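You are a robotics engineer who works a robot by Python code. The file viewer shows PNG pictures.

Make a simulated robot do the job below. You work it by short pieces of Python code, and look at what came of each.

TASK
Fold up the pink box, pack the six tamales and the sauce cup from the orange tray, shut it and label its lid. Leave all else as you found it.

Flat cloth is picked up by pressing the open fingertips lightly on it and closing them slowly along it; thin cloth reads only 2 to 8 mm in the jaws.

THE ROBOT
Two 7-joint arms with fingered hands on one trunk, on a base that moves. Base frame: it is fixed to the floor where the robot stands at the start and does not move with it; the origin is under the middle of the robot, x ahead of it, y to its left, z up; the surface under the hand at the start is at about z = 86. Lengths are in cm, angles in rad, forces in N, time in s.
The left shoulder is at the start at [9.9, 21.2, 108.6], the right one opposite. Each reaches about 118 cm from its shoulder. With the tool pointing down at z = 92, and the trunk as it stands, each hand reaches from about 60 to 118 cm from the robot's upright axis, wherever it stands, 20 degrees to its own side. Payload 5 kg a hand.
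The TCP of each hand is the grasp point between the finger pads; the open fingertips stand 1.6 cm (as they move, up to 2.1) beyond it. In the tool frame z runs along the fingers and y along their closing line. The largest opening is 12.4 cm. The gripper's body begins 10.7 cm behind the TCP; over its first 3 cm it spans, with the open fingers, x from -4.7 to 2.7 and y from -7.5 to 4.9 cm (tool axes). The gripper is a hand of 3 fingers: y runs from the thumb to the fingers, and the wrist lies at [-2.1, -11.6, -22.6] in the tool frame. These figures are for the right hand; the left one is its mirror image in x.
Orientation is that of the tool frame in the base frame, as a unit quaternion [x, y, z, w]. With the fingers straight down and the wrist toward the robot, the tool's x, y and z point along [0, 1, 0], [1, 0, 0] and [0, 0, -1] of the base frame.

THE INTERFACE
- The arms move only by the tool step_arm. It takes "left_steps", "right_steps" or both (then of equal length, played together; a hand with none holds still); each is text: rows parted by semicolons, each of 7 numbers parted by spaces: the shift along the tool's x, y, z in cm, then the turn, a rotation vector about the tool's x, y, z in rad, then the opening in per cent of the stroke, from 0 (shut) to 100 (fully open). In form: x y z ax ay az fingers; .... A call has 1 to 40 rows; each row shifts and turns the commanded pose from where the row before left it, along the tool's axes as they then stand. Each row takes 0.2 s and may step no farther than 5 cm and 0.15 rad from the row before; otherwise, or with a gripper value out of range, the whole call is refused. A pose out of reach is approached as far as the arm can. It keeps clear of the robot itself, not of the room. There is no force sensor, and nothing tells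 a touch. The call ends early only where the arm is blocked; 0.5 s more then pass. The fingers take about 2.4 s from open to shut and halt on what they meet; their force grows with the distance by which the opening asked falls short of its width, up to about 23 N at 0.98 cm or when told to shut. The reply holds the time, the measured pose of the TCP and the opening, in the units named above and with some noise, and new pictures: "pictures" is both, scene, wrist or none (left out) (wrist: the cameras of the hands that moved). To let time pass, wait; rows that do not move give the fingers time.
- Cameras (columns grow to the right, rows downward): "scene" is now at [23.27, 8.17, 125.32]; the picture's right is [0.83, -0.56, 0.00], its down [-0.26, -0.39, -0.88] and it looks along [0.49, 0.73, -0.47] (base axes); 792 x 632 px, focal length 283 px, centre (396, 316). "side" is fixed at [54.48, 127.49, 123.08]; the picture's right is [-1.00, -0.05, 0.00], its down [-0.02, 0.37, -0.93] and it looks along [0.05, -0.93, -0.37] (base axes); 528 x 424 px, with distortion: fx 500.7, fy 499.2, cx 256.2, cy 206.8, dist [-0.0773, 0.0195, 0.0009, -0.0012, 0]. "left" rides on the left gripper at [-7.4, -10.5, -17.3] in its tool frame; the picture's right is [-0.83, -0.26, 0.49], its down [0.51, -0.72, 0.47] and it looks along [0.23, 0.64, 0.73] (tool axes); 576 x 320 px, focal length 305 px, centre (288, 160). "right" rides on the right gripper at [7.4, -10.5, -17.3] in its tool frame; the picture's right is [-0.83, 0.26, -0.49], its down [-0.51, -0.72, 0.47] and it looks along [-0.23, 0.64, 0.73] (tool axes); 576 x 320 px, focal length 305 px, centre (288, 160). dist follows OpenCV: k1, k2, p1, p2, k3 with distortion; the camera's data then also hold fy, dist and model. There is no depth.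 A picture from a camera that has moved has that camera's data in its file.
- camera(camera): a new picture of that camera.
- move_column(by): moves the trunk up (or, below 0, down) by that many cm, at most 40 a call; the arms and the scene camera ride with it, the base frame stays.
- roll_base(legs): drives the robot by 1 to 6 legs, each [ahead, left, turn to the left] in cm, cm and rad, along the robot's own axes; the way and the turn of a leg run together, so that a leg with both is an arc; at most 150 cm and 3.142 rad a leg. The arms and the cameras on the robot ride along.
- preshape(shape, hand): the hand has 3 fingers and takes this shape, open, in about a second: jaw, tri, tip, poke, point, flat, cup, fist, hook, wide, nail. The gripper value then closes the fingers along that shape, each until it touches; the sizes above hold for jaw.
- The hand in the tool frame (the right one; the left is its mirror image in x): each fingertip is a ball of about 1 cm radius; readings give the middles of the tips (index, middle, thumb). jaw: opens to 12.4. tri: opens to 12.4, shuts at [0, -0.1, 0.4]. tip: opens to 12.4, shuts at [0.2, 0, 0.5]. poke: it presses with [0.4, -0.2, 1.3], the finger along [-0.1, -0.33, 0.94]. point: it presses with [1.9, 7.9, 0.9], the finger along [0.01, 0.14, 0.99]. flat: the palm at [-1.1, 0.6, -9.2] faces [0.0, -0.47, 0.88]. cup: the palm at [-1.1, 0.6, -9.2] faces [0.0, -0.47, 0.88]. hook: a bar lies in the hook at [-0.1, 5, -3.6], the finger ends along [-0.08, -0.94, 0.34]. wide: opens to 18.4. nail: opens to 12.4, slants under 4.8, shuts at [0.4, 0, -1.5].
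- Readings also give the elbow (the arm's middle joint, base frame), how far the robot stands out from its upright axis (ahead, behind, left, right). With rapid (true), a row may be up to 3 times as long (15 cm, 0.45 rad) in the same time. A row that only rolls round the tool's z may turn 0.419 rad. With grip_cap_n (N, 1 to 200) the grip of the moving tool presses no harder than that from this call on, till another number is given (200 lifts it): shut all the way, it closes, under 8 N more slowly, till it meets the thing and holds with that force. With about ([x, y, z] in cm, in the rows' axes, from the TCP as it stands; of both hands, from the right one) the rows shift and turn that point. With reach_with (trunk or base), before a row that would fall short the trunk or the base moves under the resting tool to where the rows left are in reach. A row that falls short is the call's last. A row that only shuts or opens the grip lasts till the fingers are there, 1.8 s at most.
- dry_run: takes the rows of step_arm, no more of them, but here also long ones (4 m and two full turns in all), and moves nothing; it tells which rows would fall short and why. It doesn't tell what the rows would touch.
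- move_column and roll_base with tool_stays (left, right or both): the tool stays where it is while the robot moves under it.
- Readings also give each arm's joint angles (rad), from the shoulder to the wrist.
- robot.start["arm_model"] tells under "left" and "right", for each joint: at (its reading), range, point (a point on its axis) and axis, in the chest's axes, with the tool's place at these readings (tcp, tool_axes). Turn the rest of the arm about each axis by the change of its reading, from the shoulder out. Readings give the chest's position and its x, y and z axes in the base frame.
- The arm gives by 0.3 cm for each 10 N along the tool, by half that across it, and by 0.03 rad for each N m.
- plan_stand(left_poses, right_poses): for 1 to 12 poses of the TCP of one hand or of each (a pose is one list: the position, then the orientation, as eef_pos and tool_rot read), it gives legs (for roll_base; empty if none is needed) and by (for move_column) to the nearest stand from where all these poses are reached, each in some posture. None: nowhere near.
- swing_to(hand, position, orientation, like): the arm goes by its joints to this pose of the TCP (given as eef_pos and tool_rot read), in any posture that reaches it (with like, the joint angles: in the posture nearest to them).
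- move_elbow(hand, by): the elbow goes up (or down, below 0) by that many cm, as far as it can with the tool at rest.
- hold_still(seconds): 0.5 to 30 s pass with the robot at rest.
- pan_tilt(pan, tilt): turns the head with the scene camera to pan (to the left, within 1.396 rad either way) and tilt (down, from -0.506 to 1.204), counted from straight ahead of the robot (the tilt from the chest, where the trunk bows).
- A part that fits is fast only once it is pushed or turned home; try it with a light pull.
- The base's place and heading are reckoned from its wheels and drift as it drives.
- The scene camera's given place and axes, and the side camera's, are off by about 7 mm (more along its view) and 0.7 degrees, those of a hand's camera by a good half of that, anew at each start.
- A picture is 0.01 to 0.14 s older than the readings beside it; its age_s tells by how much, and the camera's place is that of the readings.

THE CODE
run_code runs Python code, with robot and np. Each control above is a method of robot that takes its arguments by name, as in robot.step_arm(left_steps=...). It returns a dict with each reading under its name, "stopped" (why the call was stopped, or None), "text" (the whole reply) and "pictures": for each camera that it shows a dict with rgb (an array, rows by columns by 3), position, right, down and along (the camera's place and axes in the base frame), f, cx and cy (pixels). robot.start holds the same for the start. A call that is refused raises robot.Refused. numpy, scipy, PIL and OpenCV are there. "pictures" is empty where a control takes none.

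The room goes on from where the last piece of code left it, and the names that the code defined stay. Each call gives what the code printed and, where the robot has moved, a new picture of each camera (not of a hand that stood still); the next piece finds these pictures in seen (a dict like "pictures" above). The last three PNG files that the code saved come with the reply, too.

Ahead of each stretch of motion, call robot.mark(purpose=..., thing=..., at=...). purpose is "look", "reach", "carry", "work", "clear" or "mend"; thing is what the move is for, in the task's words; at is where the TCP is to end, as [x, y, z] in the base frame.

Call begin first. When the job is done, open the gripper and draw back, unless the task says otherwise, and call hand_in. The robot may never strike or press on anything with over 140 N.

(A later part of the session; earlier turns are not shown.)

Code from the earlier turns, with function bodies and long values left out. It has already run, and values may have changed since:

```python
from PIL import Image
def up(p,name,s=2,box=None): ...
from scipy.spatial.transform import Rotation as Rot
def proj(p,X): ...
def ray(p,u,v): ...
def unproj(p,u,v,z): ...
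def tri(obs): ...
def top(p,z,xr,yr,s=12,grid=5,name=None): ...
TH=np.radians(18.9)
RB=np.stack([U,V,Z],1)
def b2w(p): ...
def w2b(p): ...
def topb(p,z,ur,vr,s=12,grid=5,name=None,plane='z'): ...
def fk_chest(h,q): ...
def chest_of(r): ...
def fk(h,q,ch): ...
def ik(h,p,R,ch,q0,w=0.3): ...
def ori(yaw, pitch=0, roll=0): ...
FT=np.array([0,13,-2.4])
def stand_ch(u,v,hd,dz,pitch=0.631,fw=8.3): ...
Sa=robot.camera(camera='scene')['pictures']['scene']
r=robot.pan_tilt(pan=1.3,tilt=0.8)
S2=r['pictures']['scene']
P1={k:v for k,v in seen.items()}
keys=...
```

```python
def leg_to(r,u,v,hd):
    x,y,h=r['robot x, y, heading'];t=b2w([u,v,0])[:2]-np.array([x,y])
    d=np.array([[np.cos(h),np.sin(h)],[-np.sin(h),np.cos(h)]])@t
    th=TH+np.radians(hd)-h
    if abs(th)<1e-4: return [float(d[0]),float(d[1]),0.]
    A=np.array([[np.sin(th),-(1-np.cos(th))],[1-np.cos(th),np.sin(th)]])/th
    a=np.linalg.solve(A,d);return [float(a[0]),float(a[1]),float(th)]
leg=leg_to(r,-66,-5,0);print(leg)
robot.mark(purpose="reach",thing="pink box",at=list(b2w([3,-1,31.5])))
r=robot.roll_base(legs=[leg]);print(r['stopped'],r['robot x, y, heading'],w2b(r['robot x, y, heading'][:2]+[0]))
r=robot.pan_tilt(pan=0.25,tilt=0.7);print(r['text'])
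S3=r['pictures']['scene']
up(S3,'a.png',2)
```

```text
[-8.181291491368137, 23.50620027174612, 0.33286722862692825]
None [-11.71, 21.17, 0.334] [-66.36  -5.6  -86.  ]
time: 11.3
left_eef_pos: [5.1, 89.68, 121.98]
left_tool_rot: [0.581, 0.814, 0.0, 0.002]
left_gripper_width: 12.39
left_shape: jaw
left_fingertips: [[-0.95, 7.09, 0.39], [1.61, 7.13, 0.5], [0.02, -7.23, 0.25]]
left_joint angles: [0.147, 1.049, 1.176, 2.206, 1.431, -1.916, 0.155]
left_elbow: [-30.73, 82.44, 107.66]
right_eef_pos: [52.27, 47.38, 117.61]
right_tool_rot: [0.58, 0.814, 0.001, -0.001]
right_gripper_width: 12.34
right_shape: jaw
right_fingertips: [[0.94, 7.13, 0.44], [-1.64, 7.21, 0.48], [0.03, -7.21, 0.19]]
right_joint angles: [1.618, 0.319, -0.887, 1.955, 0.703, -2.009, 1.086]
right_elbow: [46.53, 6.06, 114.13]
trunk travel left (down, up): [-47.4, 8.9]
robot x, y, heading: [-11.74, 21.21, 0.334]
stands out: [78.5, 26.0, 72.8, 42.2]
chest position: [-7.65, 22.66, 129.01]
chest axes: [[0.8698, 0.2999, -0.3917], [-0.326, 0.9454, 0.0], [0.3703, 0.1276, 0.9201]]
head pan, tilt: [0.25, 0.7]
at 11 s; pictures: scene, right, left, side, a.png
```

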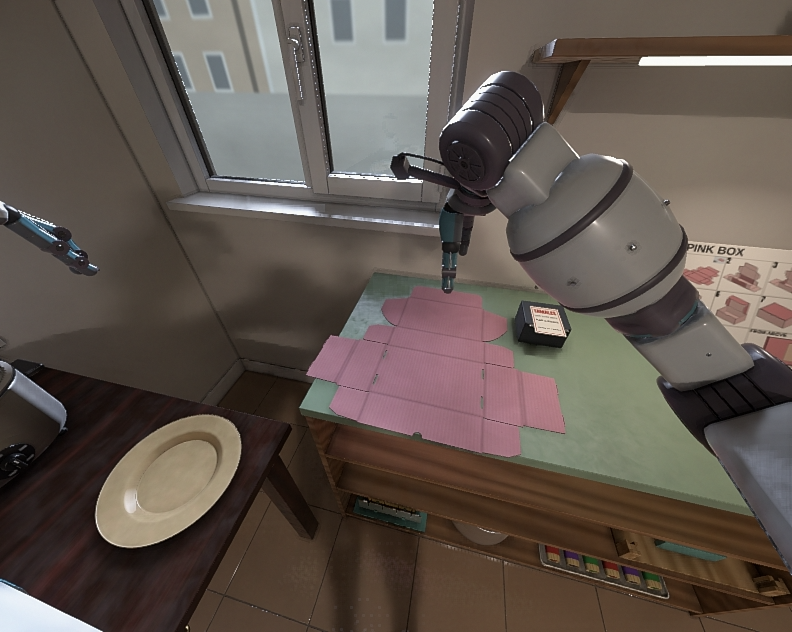

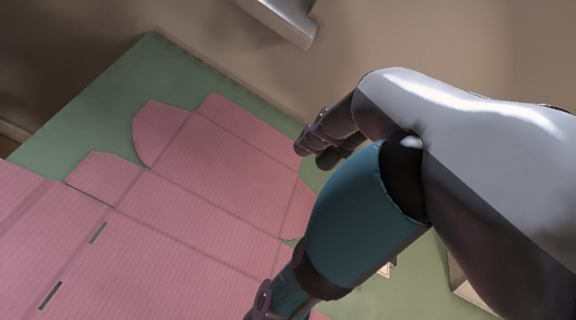

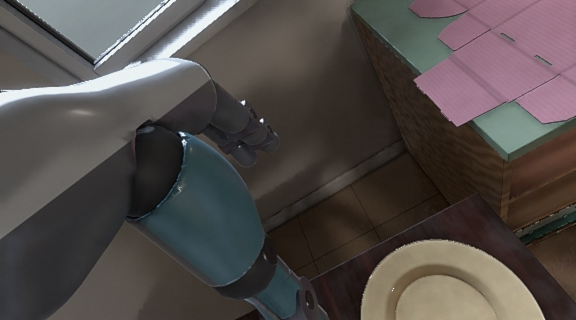

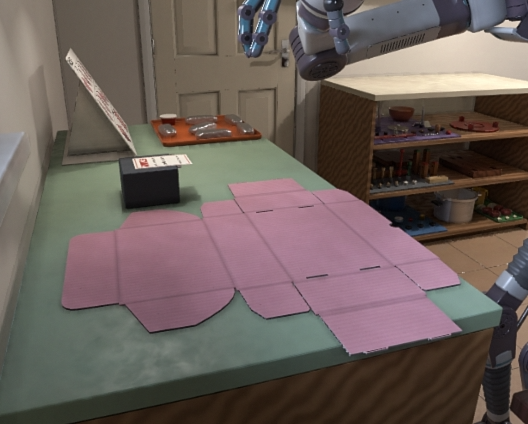

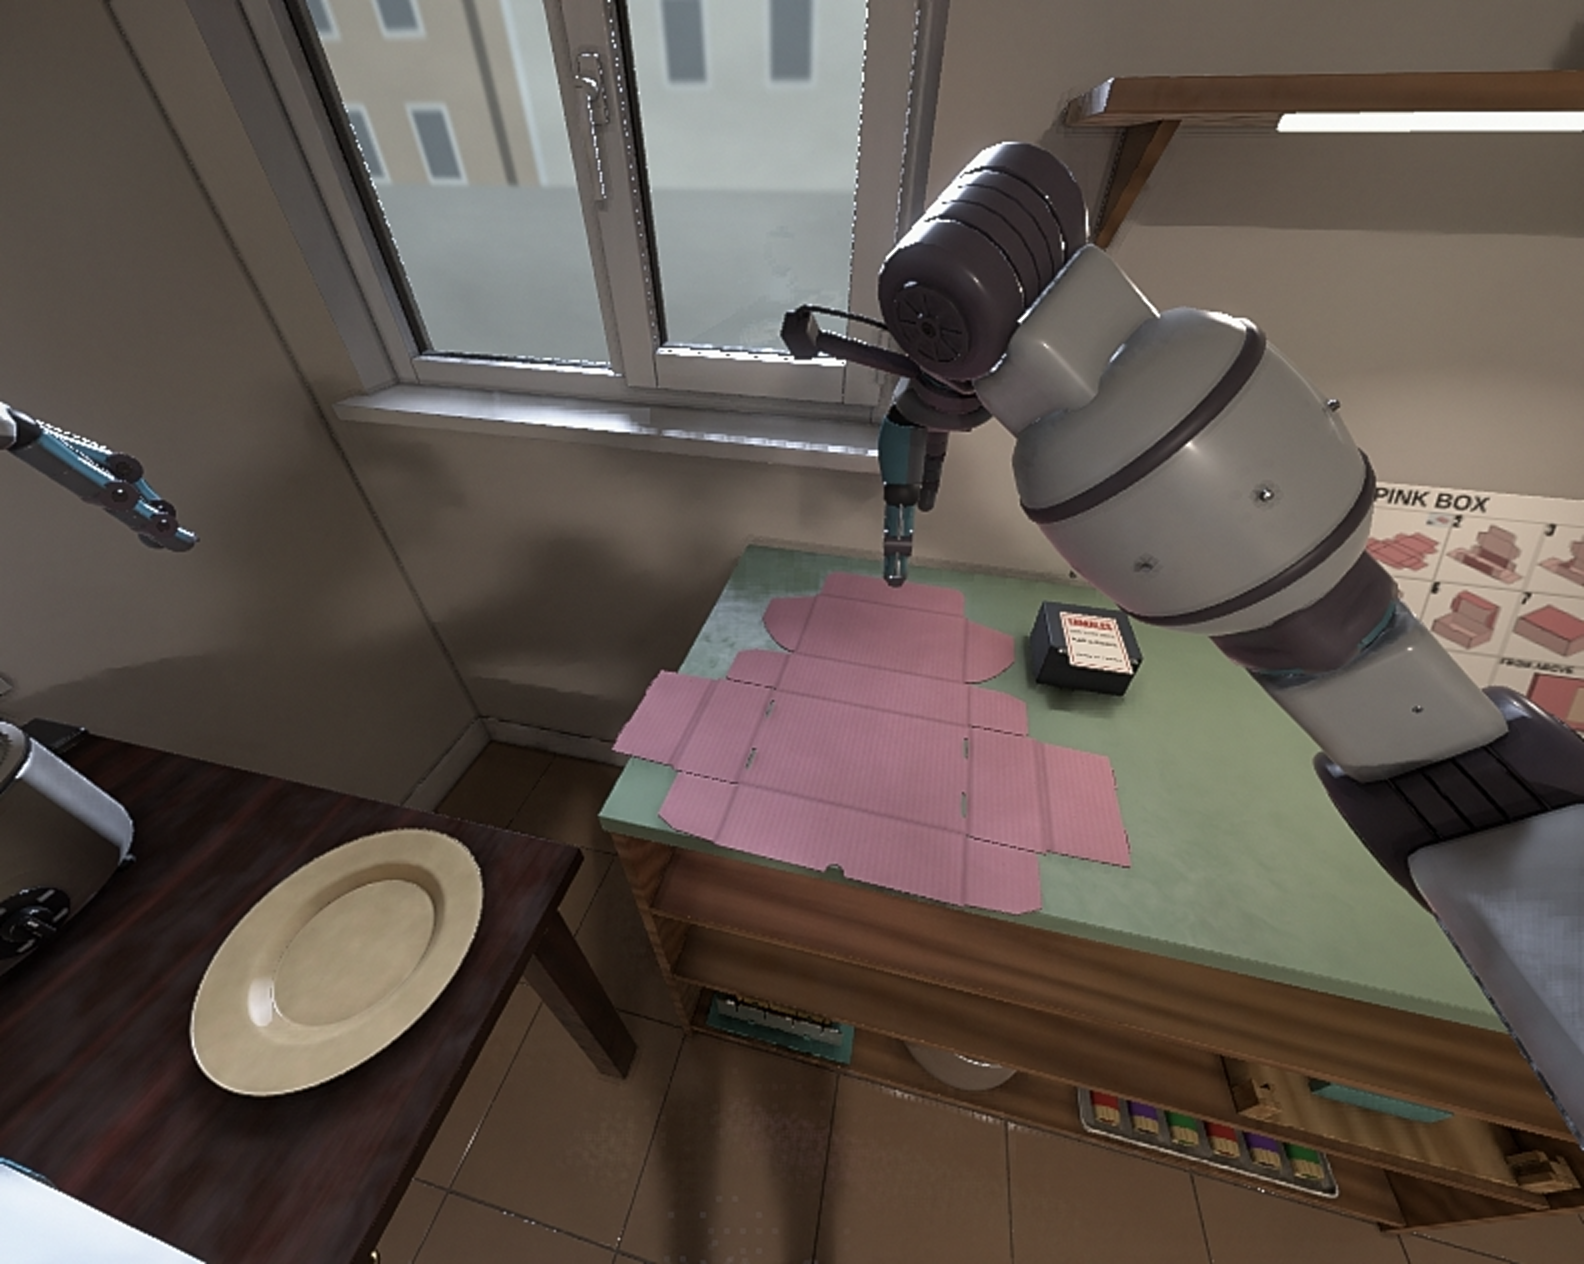

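```python
from scipy.spatial.transform import Slerp
from scipy.ndimage import gaussian_filter1d
LAST={'r':r}
def meas(h,r=None):
    r=r or LAST['r'];return w2b(r[h+'_eef_pos']),RB.T@Rot.from_quat(r[h+'_tool_rot']).as_matrix()
def tips(h,r=None):
    r=r or LAST['r'];p,R=meas(h,r);return p+np.array(r[h+'_fingertips'])@R.T
r=robot.camera(camera='scene');print([k for k in r])
if 'left_eef_pos' in r: LAST['r']=r
CMD={h:[*meas(h),100.] for h in ('left','right')}
def path(h,wps,off=(0,0,0),v=3.5,w=0.12,smooth=0.0,ease=True,start=None,gv=9):
    """wps: (point,R or None,grip or None); point is the tool point 'off'. returns list of TCP poses"""
    off=np.array(off,float);p0,R0,g0=start or CMD[h]
    P=[p0+R0@off];Rs=[R0];G=[g0]
    for wp in wps:
        wp=list(wp)+[None]*(3-len(wp))
        P.append(np.array(wp[0],float) if wp[0] is not None else P[-1]);Rs.append(wp[1] if wp[1] is not None else Rs[-1]);G.append(wp[2] if wp[2] is not None else G[-1])
    T=[0]
    for i in range(1,len(P)):
        d=max(np.linalg.norm(P[i]-P[i-1]),np.linalg.norm((P[i]-Rs[i]@off)-(P[i-1]-Rs[i-1]@off)));a=Rot.from_matrix(Rs[i-1].T@Rs[i]).magnitude()
        T.append(T[-1]+max(d/v,a/w,abs(G[i]-G[i-1])/gv,1e-3))
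    T=np.array(T);tot=T[-1]
    n=max(1,int(np.ceil(tot+(2 if ease and tot>1 else 0))))
    wt=np.ones(n)
    if ease and n>=3:
        wt[0]=wt[-1]=0.35
        if n>=5: wt[1]=wt[-2]=0.7
    ts=np.clip(np.cumsum(wt)/wt.sum()*tot,0,tot)
    td=np.linspace(0,tot,400);Pd=np.stack([np.interp(td,T,np.array(P)[:,k]) for k in range(3)],1)
    if smooth>0:
        s=smooth/tot*400;m=399
        ext=np.r_[2*Pd[0]-Pd[m:0:-1],Pd,2*Pd[-1]-Pd[-2::-1]];Pd=gaussian_filter1d(ext,s,axis=0)[m:m+400]
    sl=Slerp(T,Rot.from_matrix(np.array(Rs)));out=[]
    for t in ts:
        R=sl(t).as_matrix();p=np.array([np.interp(t,td,Pd[:,k]) for k in range(3)])
        out.append([p-R@off,R,float(np.interp(t,T,G))])
    return out
def rows(st,poses):
    p,R,_=st;o=[]
    for p2,R2,g in poses:
        d=R.T@(p2-p);w=Rot.from_matrix(R.T@R2).as_rotvec()
        o.append(' '.join('%.4f'%x for x in d)+' '+' '.join('%.5f'%x for x in w)+' %.2f'%g);p,R=p2,R2
    return '; '.join(o)
def report(hs=('left','right')):
    r=LAST['r']
    for h in hs:
        p,R=meas(h);c=CMD[h]
        print(h,'tcp',p,'err',p-c[0],'rot err',np.degrees(Rot.from_matrix(R@c[1].T).as_rotvec()),'w',r[h+'_gripper_width'],'elbow',w2b(r[h+'_elbow']).round(0),'q',np.array(r[h+'_joint angles']))
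        print('   tips',tips(h).round(2).tolist())
def dry(left=None,right=None):
    for h,ps in (('left',left),('right',right)):
        if ps:
            if len(ps)>40: ps=[ps[i] for i in np.linspace(0,len(ps)-1,40).round().astype(int)]
            print(h,len(ps),robot.dry_run(**{h+'_steps':rows(CMD[h],ps)})['text'])
def go(left=None,right=None,rep=True,**kw):
    ps={h:list(p) for h,p in (('left',left),('right',right)) if p}
    n=max(len(p) for p in ps.values())
    for h in ps: ps[h]+= [ps[h][-1]]*(n-len(ps[h]))
    for i in range(0,n,40):
        r=robot.step_arm(**{h+'_steps':rows(CMD[h],p[i:i+40]) for h,p in ps.items()},**kw);LAST['r']=r
        for h,p in ps.items(): CMD[h]=list(p[i:i+40][-1])
        if r['stopped']:
            print('STOPPED',r['stopped']);print(r['text']);report(tuple(ps));raise RuntimeError('stopped')
    if rep: report(tuple(ps))
    return r
def mark(purpose,thing,at): robot.mark(purpose=purpose,thing=thing,at=[round(float(x),1) for x in b2w(at)])
def predict(h,ps,every=3):
    r=LAST['r'];q=np.array(r[h+'_joint angles']);ch=chest_of(r)
    for i,(p,R,g) in enumerate(ps):
        q,e,m=ik(h,b2w(p),RB@R,ch,q)
        if i%every==0 or i==len(ps)-1: print(i,p.round(1),q,'e %.2f m %.2f'%(e,m),'elb',w2b(fk(h,q,ch)[2][3]).round(0))
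report()
RH=ori(85,3.1,-28)
pr=path('right',[((-3,0,3.2),RH)])
pl=path('left',[((1,60,12),ori(-78,12))])
dry(pl,pr);predict('right',pr);predict('left',pl)
```

```text
['stopped', 'text', 'taken', 'pictures']
left tcp [-28.27  53.77  35.98] err [0. 0. 0.] rot err [0. 0. 0.] w 12.39 elbow [-65.  59.  22.] q [ 0.15  1.05  1.18  2.21  1.43 -1.92  0.15]
   tips [[-21.17, 52.83, 35.61], [-21.14, 55.39, 35.49], [-35.49, 53.79, 35.71]]
right tcp [ 2.66 -1.52 31.61] err [0. 0. 0.] rot err [0. 0. 0.] w 12.34 elbow [-16. -39.  28.] q [ 1.62  0.32 -0.89  1.96  0.7  -2.01  1.09]
   tips [[9.79, -0.56, 31.18], [9.87, -3.14, 31.13], [-4.55, -1.51, 31.42]]
left 14 every row is in reach
left fingertips at the last pose, as now bent (base frame): [[33.7, 98.5, 99.1], [35.9, 99.8, 99.0], [27.3, 111.0, 96.3]]
right 15 every row is in reach
right fingertips at the last pose, as now bent (base frame): [[44.0, 53.5, 88.7], [46.2, 54.2, 89.8], [48.5, 39.9, 88.7]]
0 [ 2.5 -1.5 30.9] [ 1.61  0.33 -0.9   1.97  0.7  -1.98  1.06] e 0.00 m 0.02 elb [-16. -40.  28.]
3 [ 1.3 -1.2 25. ] [ 1.53  0.42 -0.97  2.06  0.68 -1.76  0.83] e 0.00 m 0.25 elb [-19. -44.  25.]
6 [ 0.  -0.8 18.5] [ 1.45  0.52 -1.05  2.12  0.66 -1.49  0.56] e 0.00 m 0.39 elb [-22. -48.  22.]
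9 [-1.3 -0.5 12. ] [ 1.4   0.6  -1.15  2.13  0.67 -1.22  0.25] e 0.00 m 0.38 elb [-25. -51.  21.]
12 [-2.5 -0.1  5.5] [ 1.38  0.66 -1.27  2.09  0.75 -0.97 -0.11] e 0.00 m 0.42 elb [-27. -53.  21.]
14 [-3.   0.   3.2] [ 1.38  0.68 -1.31  2.07  0.79 -0.89 -0.25] e 0.00 m 0.44 elb [-27. -54.  21.]
0 [-27.4  54.   35.3] [ 0.15  1.04  1.16  2.19  1.44 -1.89  0.11] e 0.00 m 0.11 elb [-64.  59.  21.]
3 [-20.9  55.3  29.9] [ 0.18  1.04  0.97  2.01  1.52 -1.72 -0.22] e 0.00 m 0.29 elb [-63.  58.  21.]
6 [-13.6  56.9  24. ] [ 0.3   1.1   0.67  1.75  1.67 -1.6  -0.64] e 0.00 m 0.41 elb [-60.  59.  22.]
9 [-6.4 58.4 18. ] [ 0.68  1.1   0.22  1.41  1.78 -1.67 -1.07] e 0.00 m 0.34 elb [-51.  59.  23.]
12 [ 0.2 59.8 12.7] [ 1.11  0.96 -0.09  0.98  1.66 -1.89 -1.5 ] e 0.00 m 0.12 elb [-40.  55.  24.]
13 [ 1. 60. 12.] [ 1.17  0.94 -0.13  0.91  1.64 -1.92 -1.56] e 0.00 m 0.09 elb [-38.  54.  24.]
at 11 s; pictures: scene, side
```

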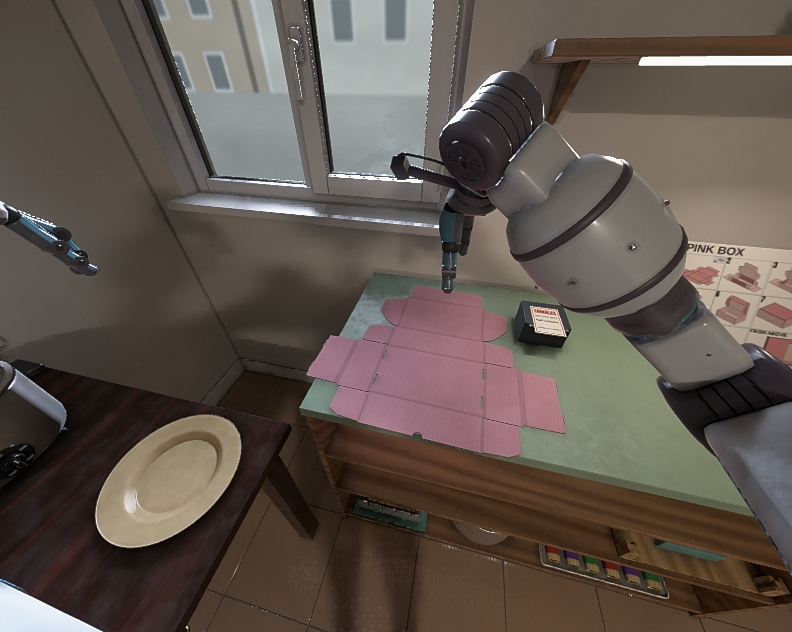

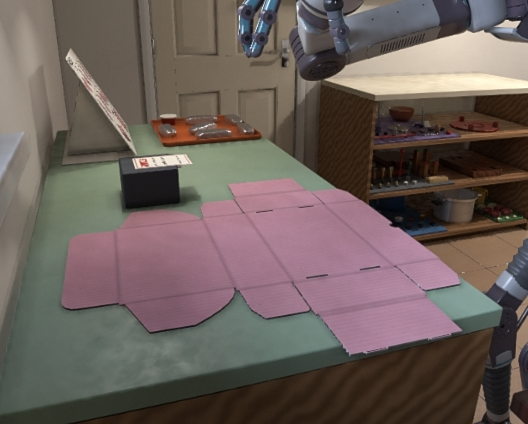

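```python
S3=seen['scene'];P2={k:robot.camera(camera=k)['pictures'][k] for k in ('left','right')}
print(w2b(unproj(S3,243,360,0)),w2b(unproj(S3,290,425,76)),w2b(unproj(S3,66,430,78)),w2b(unproj(S3,240,440,78)),w2b(unproj(S3,100,520,78)))
a=topb(S3,0.25,(-22,42),(-34,36),s=12);b=topb(P2['right'],0.25,(-22,42),(-34,36),s=12);c=topb(P2['left'],0.25,(-22,42),(-34,36),s=12)
Image.fromarray(np.hstack([a,b])).save('a.png');Image.fromarray(np.hstack([c,topb(P1['left'],0.25,(-22,42),(-34,36),s=12)])).save('b.png')
```

```text
[ 50.67 127.35 -86.  ] [-16.09  32.59 -10.  ] [-31.91  84.52  -8.  ] [-23.4   41.17  -8.  ] [-44.14  57.31  -8.  ]
at 11 s; pictures: a.png, b.png
```

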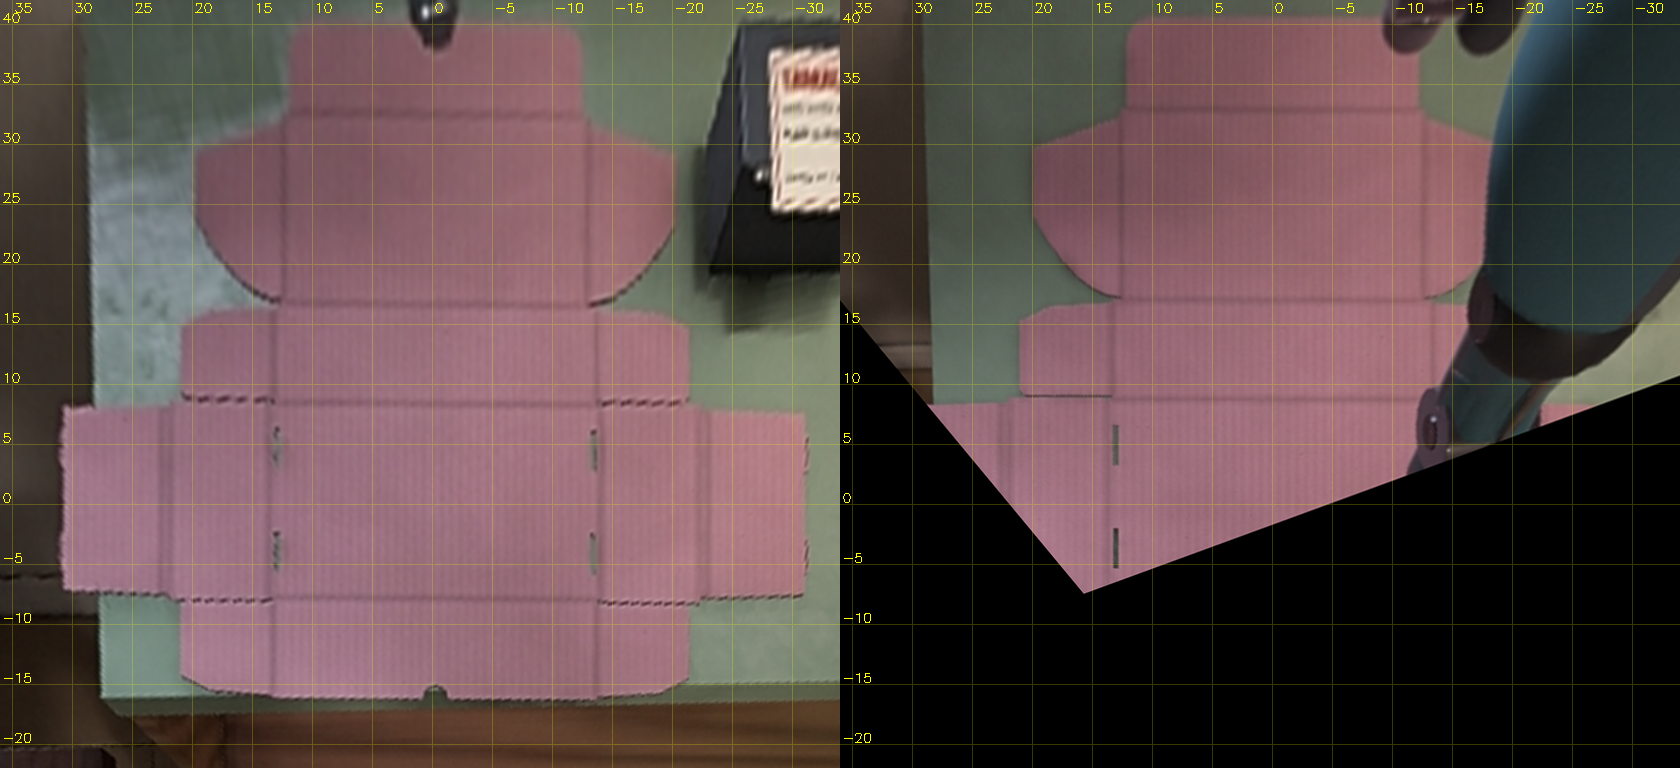

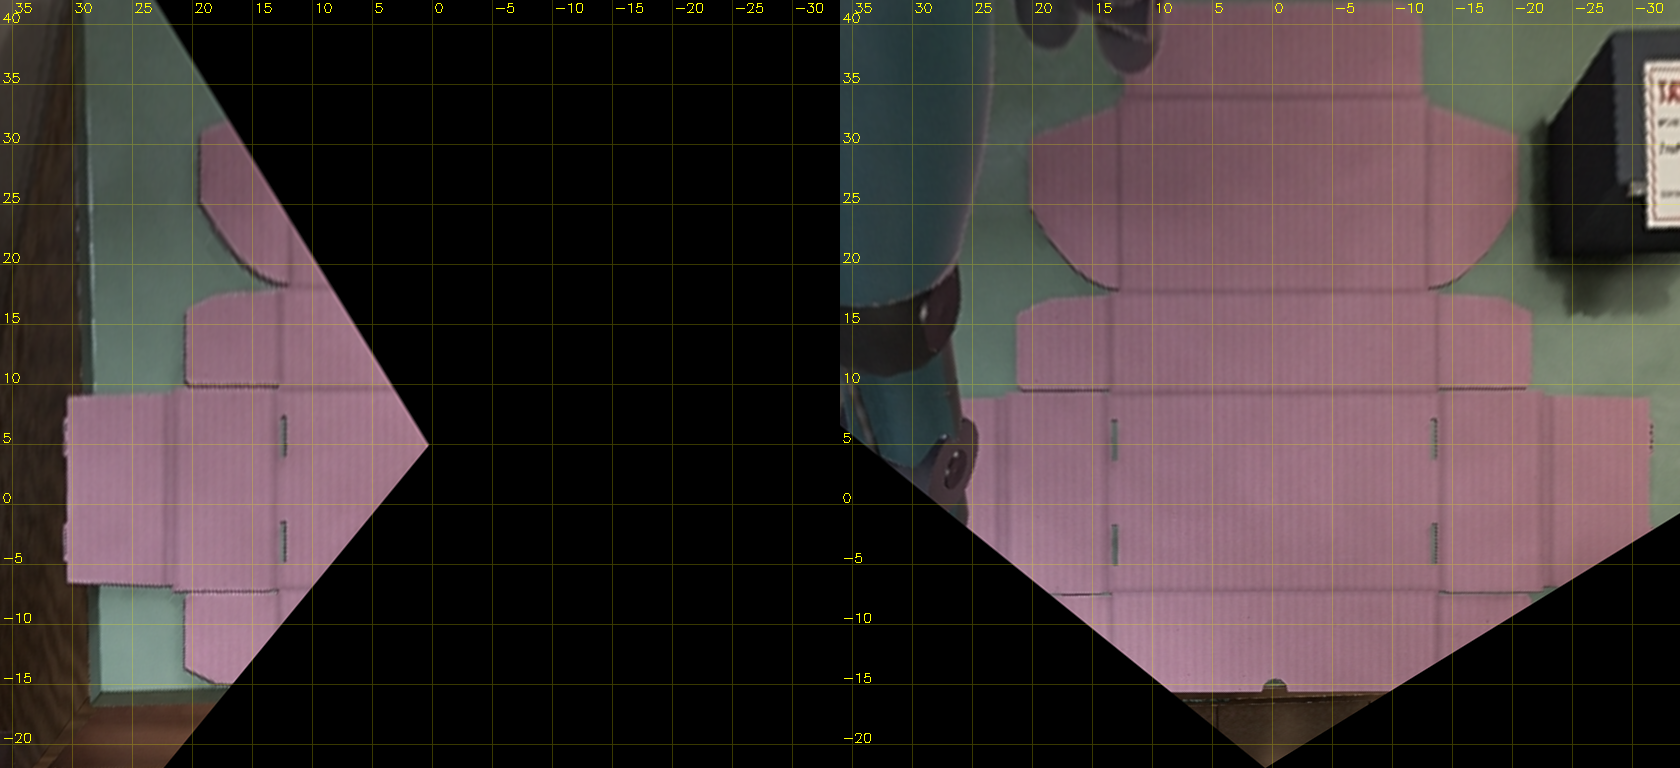

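```python
mark('reach','pink box',(-3,0,3.2))
r=robot.preshape(shape='flat',hand='left');LAST['r']=r;print(r['left_fingertips'],r['left_gripper_width'])
r=go(left=pl,right=pr)
```

```text
[[-1.56, 11.31, -2.27], [1.52, 12.8, -1.95], [-5.99, 6.3, -5.43]] 0.01
left tcp [ 1.14 60.06 11.98] err [ 0.14  0.06 -0.02] rot err [0.08 0.   0.25] w 0.01 elbow [-39.  56.  26.] q [ 1.2   1.01 -0.3   0.9   1.78 -1.84 -1.58]
   tips [[1.86, 49.23, 16.9], [5.2, 48.35, 17.04], [-2.54, 53.55, 19.08]]
right tcp [-3.04 -0.01  3.03] err [-0.04 -0.01 -0.17] rot err [-0.16  0.13  0.1 ] w 12.34 elbow [-26. -54.  24.] q [ 1.45  0.69 -1.4   2.06  0.79 -0.85 -0.2 ]
   tips [[-3.23, 7.18, 2.52], [-0.93, 7.07, 3.7], [-3.41, -7.19, 2.52]]
at 16 s; pictures: scene, right, left, side
```

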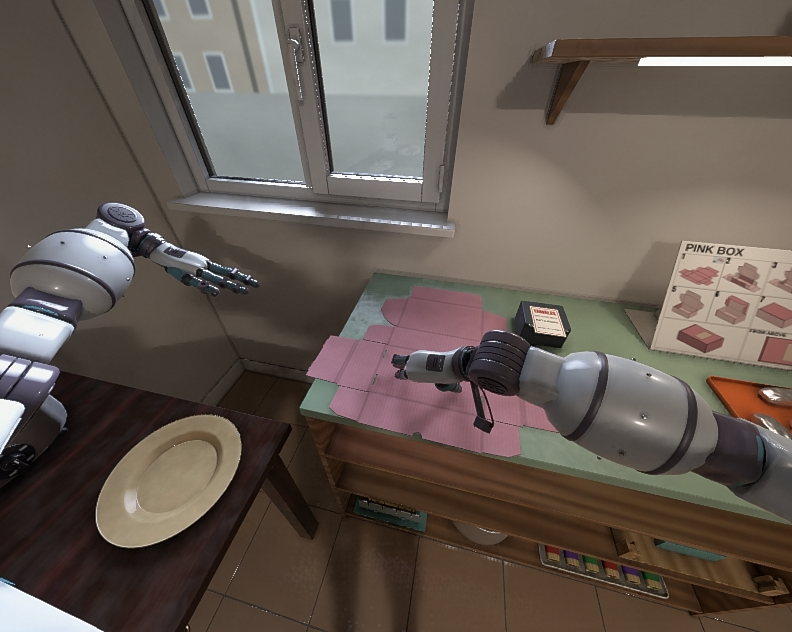

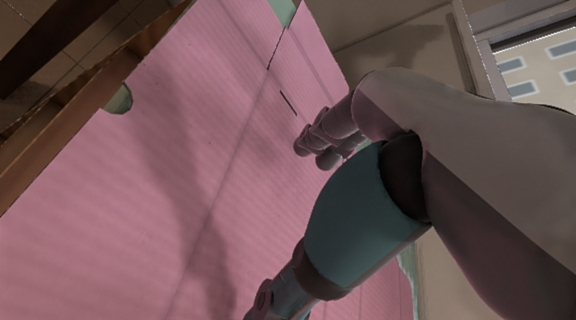

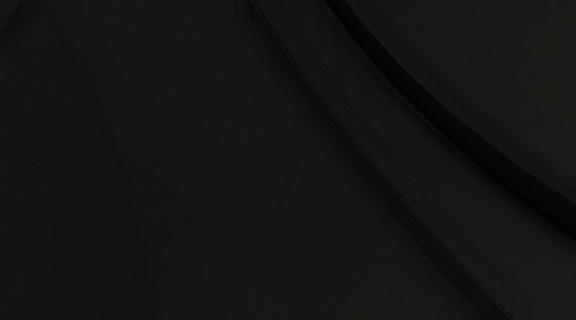

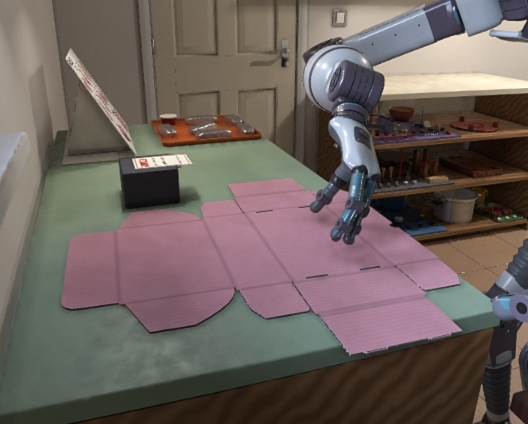

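```python
S4=seen['scene'];P3=dict(seen)
up(S4,'a.png',7,(640,230,792,400));up(S4,'b.png',6,(100,190,280,320))
mark('work','pink box',(-3,0,1.6))
for z in (2.3,2.0,1.75):
    r=go(right=path('right',[((-3,0,z),)]));print(r['right_fingertips'])
    if meas('right')[0][2]-z>0.05: break
```

```text
right tcp [-3.13 -0.06  2.21] err [-0.13 -0.06 -0.09] rot err [-0.13  0.24  0.1 ] w 12.34 elbow [-26. -54.  23.] q [ 1.44  0.68 -1.41  2.05  0.78 -0.84 -0.2 ]
   tips [[-3.32, 7.12, 1.71], [-1.02, 7.01, 2.88], [-3.5, -7.25, 1.7]]
[[0.94, 7.13, 0.44], [-1.64, 7.21, 0.48], [0.03, -7.21, 0.19]]
right tcp [-3.   -0.2   1.91] err [ 0.   -0.2  -0.09] rot err [-0.13  0.24  0.1 ] w 12.34 elbow [-26. -54.  23.] q [ 1.44  0.68 -1.41  2.05  0.77 -0.84 -0.21]
   tips [[-3.19, 6.98, 1.41], [-0.89, 6.87, 2.58], [-3.37, -7.39, 1.4]]
[[0.94, 7.13, 0.44], [-1.64, 7.21, 0.48], [0.03, -7.21, 0.19]]
right tcp [-3.04 -0.22  1.82] err [-0.04 -0.22  0.07] rot err [-0.49  0.31  0.13] w 12.35 elbow [-26. -54.  23.] q [ 1.43  0.68 -1.41  2.05  0.77 -0.84 -0.21]
   tips [[-3.24, 6.97, 1.27], [-0.94, 6.86, 2.44], [-3.24, -7.44, 1.38]]
[[0.94, 7.13, 0.44], [-1.64, 7.21, 0.48], [-0.13, -7.24, 0.25]]
at 19 s; pictures: scene, right, side, a.png, b.png
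```

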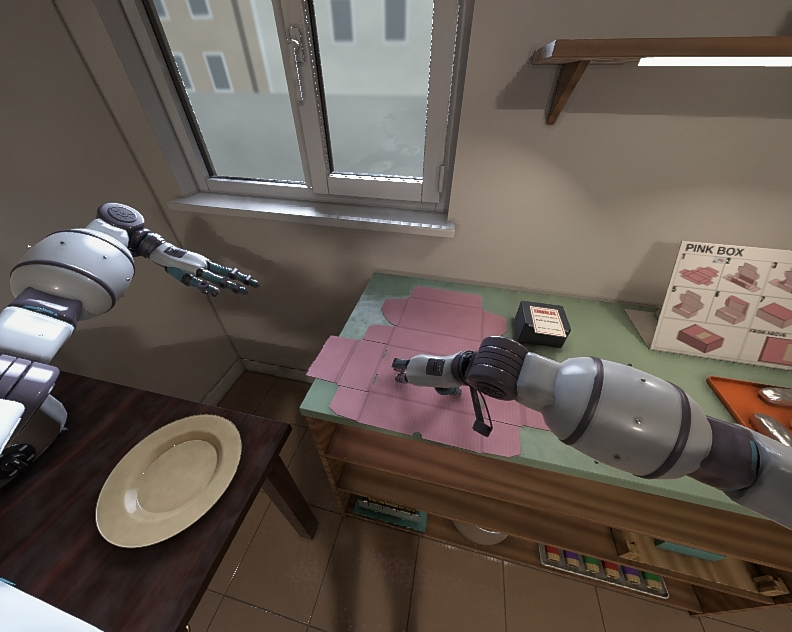

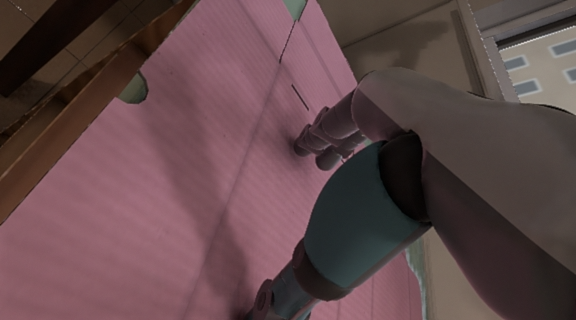

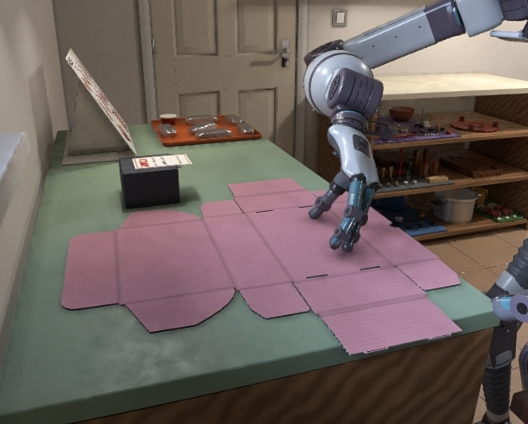

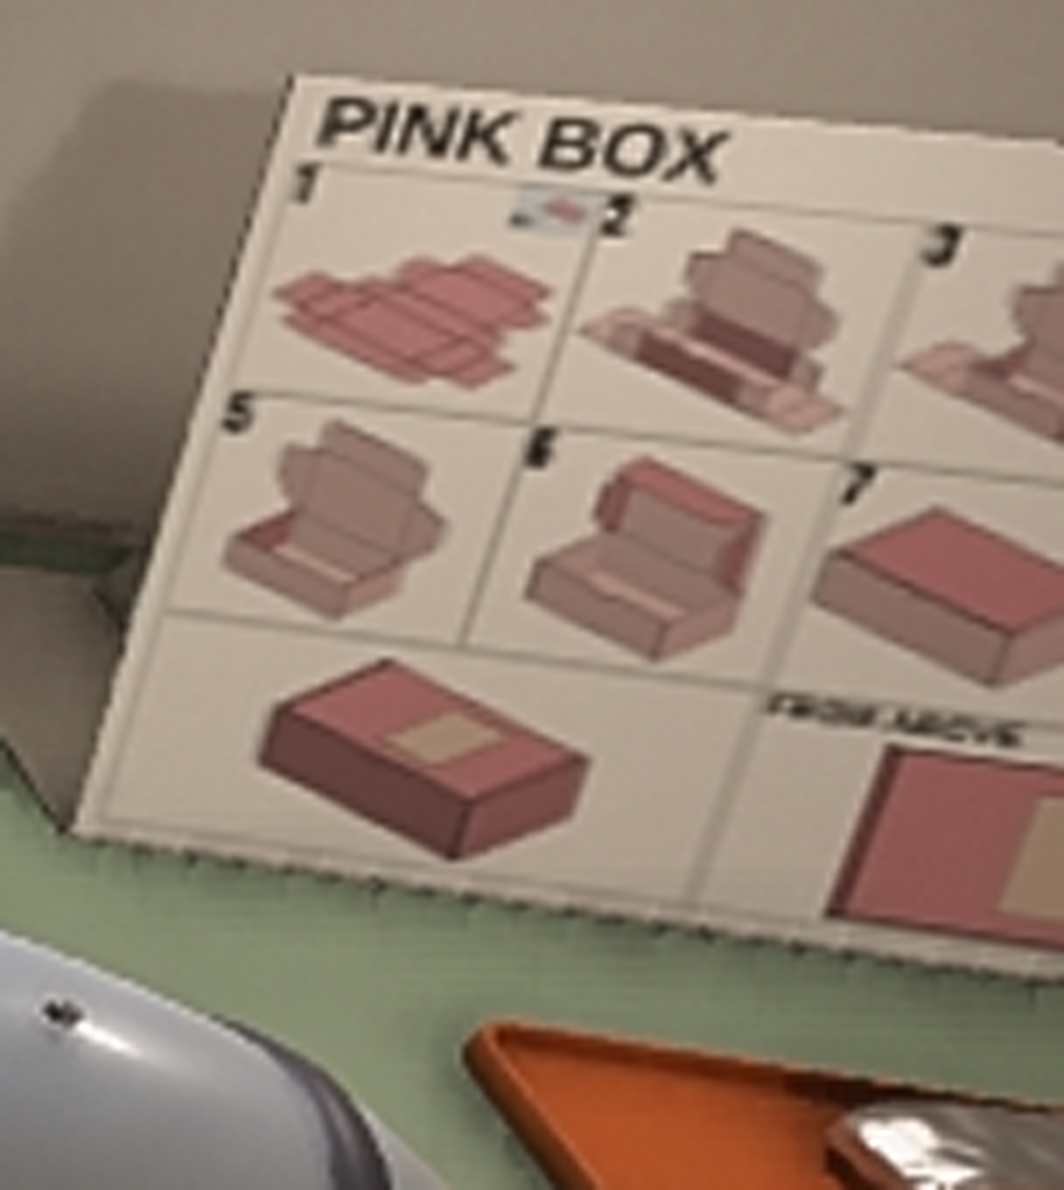

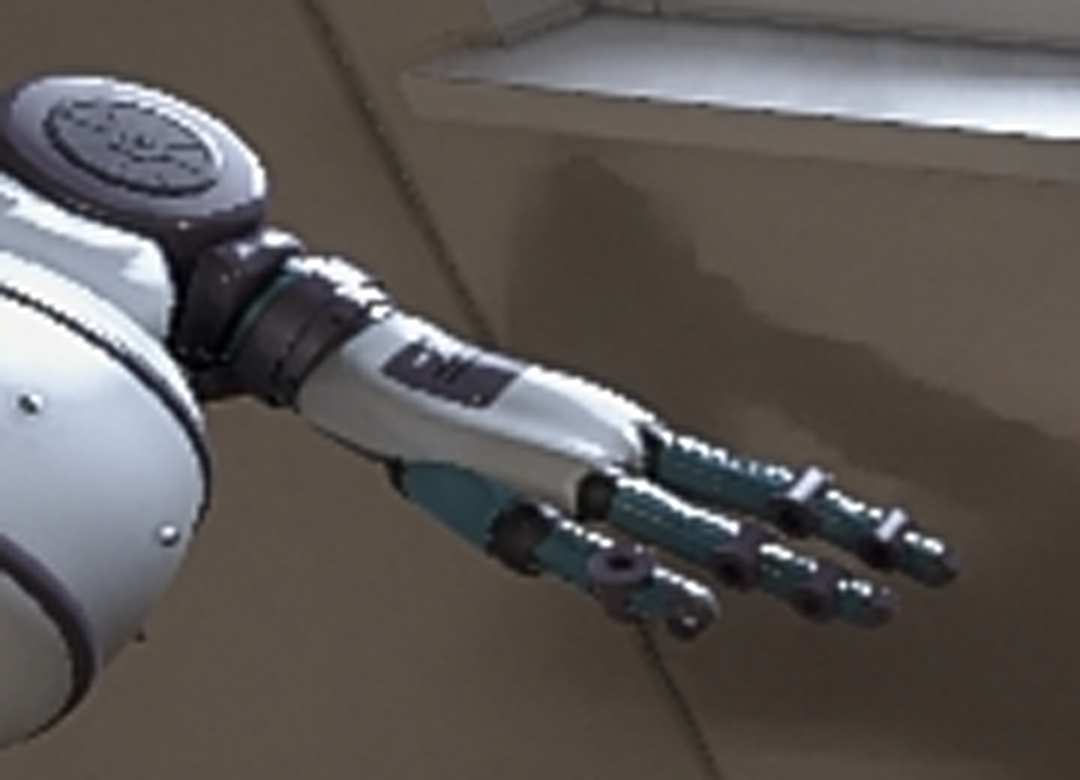

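```python
mark('carry','pink box',(-12.5,18,1.4))
r=go(right=path('right',[((-3,0,1.4),)]));print(r['right_fingertips'])
r=go(right=path('right',[((-5.1,4,1.4),)],v=1.5));print(r['right_fingertips'])
a=topb(robot.camera(camera='scene')['pictures']['scene'],0.25,(-30,42),(-34,52),s=10);b=topb(robot.camera(camera='side')['pictures']['side'],0.25,(-30,42),(-34,52),s=10)
Image.fromarray(np.hstack([a,b])).save('a.png')
```

```text
right tcp [-3.03 -0.25  1.5 ] err [-0.03 -0.25  0.1 ] rot err [-0.51  0.2   0.12] w 12.19 elbow [-26. -54.  23.] q [ 1.43  0.68 -1.41  2.05  0.77 -0.84 -0.21]
   tips [[-3.13, 6.95, 1.09], [-0.93, 6.83, 2.12], [-3.29, -7.51, 1.1]]
[[0.79, 7.16, 0.36], [-1.64, 7.21, 0.48], [-0.1, -7.27, 0.19]]
right tcp [-5.17  3.67  1.85] err [-0.07 -0.33  0.45] rot err [-0.62  0.22  0.1 ] w 11.78 elbow [-25. -51.  21.] q [ 1.41  0.61 -1.4   2.06  0.69 -0.91 -0.14]
   tips [[-5.38, 10.88, 1.28], [-3.06, 10.75, 2.46], [-5.55, -3.53, 1.43]]
[[0.96, 7.16, 0.43], [-1.64, 7.21, 0.48], [0.02, -7.22, 0.16]]
at 21 s; pictures: scene, right, side, a.png
```

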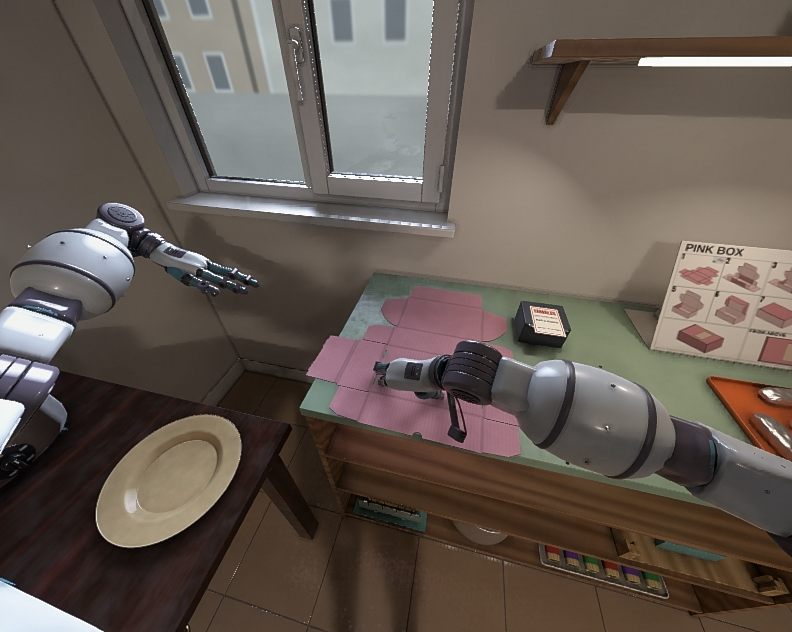

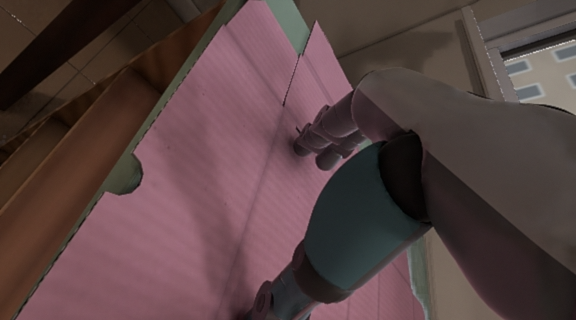

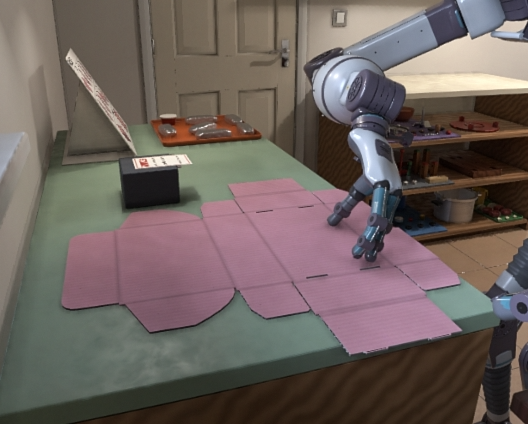

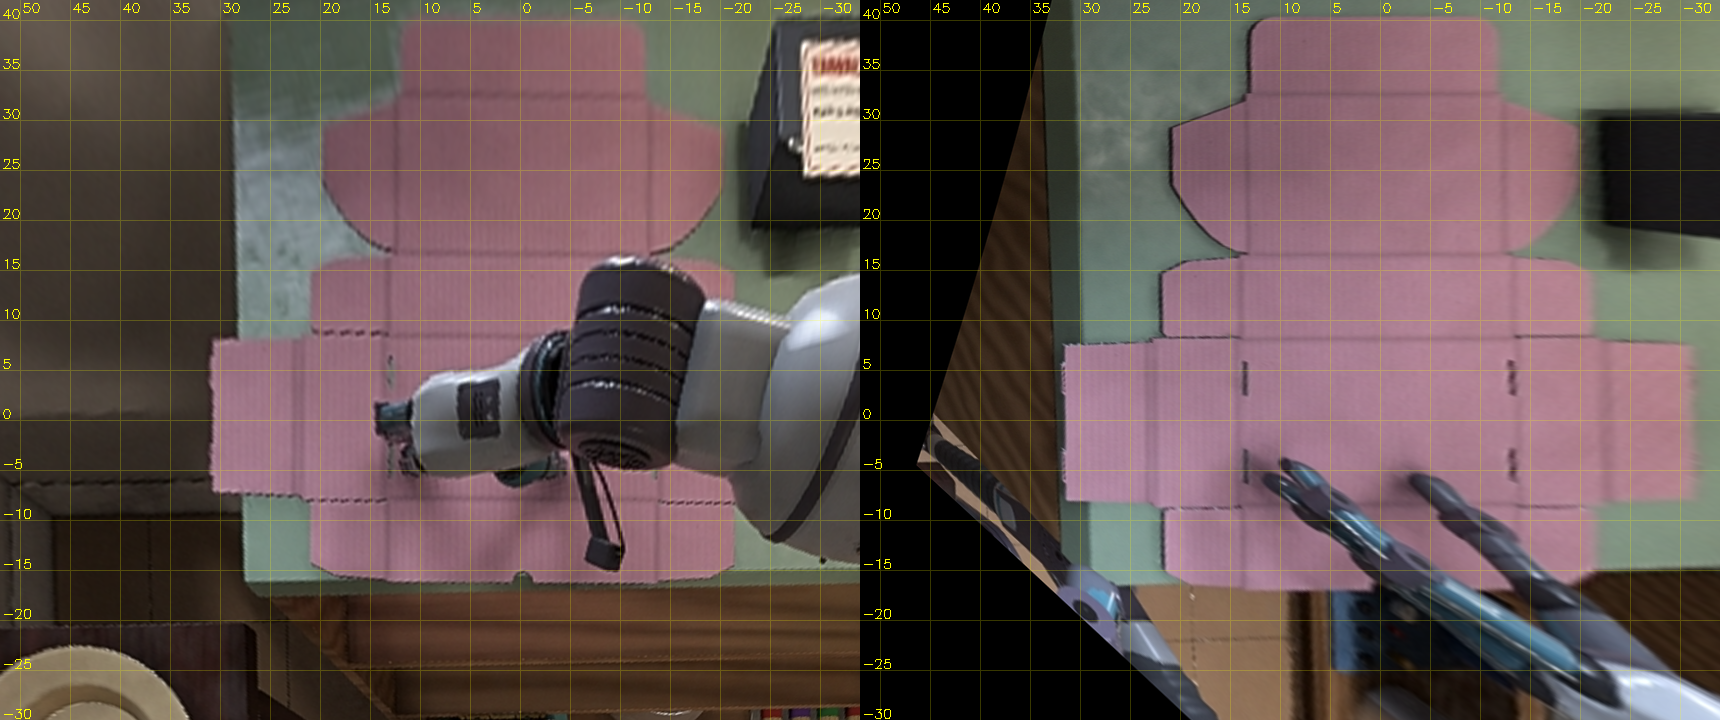

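```python
print(r['text'])
r=robot.hold_still(seconds=0.5);LAST['r']=r;print(r['text']);report()
print(robot.dry_run(right_steps="0 0 0 0 0 0 100")['text'], b2w(CMD['right'][0]+np.array(r['right_fingertips'])@CMD['right'][1].T))
```

```text
time: 21.0
left_eef_pos: [30.68, 105.1, 97.96]
left_tool_rot: [0.958, 0.267, 0.028, 0.1]
left_gripper_width: 0.01
left_shape: flat
left_fingertips: [[-1.65, 11.57, -2.58], [1.49, 13.09, -2.41], [-4.97, 6.93, -5.79]]
left_joint angles: [1.199, 1.011, -0.304, 0.901, 1.78, -1.836, -1.581]
left_elbow: [-5.82, 87.5, 112.59]
right_eef_pos: [43.18, 49.76, 87.85]
right_tool_rot: [-0.126, 0.962, 0.05, 0.236]
right_gripper_width: 11.78
right_shape: jaw
right_fingertips: [[0.96, 7.16, 0.43], [-1.64, 7.21, 0.48], [0.02, -7.22, 0.16]]
right_joint angles: [1.408, 0.607, -1.403, 2.065, 0.693, -0.908, -0.14]
right_elbow: [42.08, -8.69, 106.93]
right joints allow a turn about the tool's z of: [3.142, -4.014]
trunk travel left (down, up): [-47.4, 8.9]
robot x, y, heading: [-11.74, 21.21, 0.334]
stands out: [72.7, 26.0, 88.5, 53.6]
chest position: [-7.73, 22.45, 129.18]
chest axes: [[0.8704, 0.3001, -0.3904], [-0.326, 0.9454, 0.0001], [0.3691, 0.1272, 0.9206]]
head pan, tilt: [0.25, 0.7]
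time: 21.6
left_eef_pos: [30.68, 105.09, 97.96]
left_tool_rot: [0.958, 0.267, 0.028, 0.1]
left_gripper_width: 0.01
left_shape: flat
left_fingertips: [[-1.65, 11.57, -2.58], [1.49, 13.09, -2.41], [-4.97, 6.93, -5.79]]
left_joint angles: [1.199, 1.011, -0.304, 0.901, 1.78, -1.836, -1.581]
left_elbow: [-5.82, 87.5, 112.59]
right_eef_pos: [43.17, 49.75, 87.85]
right_tool_rot: [-0.127, 0.962, 0.05, 0.236]
right_gripper_width: 11.8
right_shape: jaw
right_fingertips: [[0.83, 7.09, 0.39], [-1.64, 7.21, 0.48], [0.02, -7.22, 0.16]]
right_joint angles: [1.408, 0.607, -1.403, 2.065, 0.693, -0.909, -0.14]
right_elbow: [42.08, -8.69, 106.93]
trunk travel left (down, up): [-47.4, 8.9]
robot x, y, heading: [-11.74, 21.21, 0.334]
stands out: [72.7, 26.0, 88.5, 53.6]
chest position: [-7.72, 22.45, 129.18]
chest axes: [[0.8703, 0.3001, -0.3904], [-0.326, 0.9454, 0.0001], [0.3691, 0.1272, 0.9206]]
head pan, tilt: [0.25, 0.7]
left tcp [ 0.93 60.07 11.96] err [-0.07  0.07 -0.04] rot err [0.08 0.   0.25] w 0.01 elbow [-39.  55.  27.] q [ 1.2   1.01 -0.3   0.9   1.78 -1.84 -1.58]
   tips [[1.6, 49.18, 16.87], [4.99, 48.35, 17.02], [-2.75, 53.56, 19.06]]
right tcp [-5.18  3.67  1.85] err [-0.08 -0.33  0.45] rot err [-0.65  0.22  0.21] w 11.8 elbow [-25. -51.  21.] q [ 1.41  0.61 -1.4   2.06  0.69 -0.91 -0.14]
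   tips [[-5.32, 10.8, 1.38], [-3.09, 10.75, 2.45], [-5.55, -3.53, 1.44]]
every row is in reach
right fingertips at the last pose, as now bent (base frame): [[40.8, 56.6, 87.0], [42.9, 57.3, 88.0], [45.2, 43.0, 86.9]] [[40.72 56.81 87.01]
 [42.85 57.46 88.09]
 [45.1  43.16 86.9 ]]
at 22 s; pictures: scene, side
```

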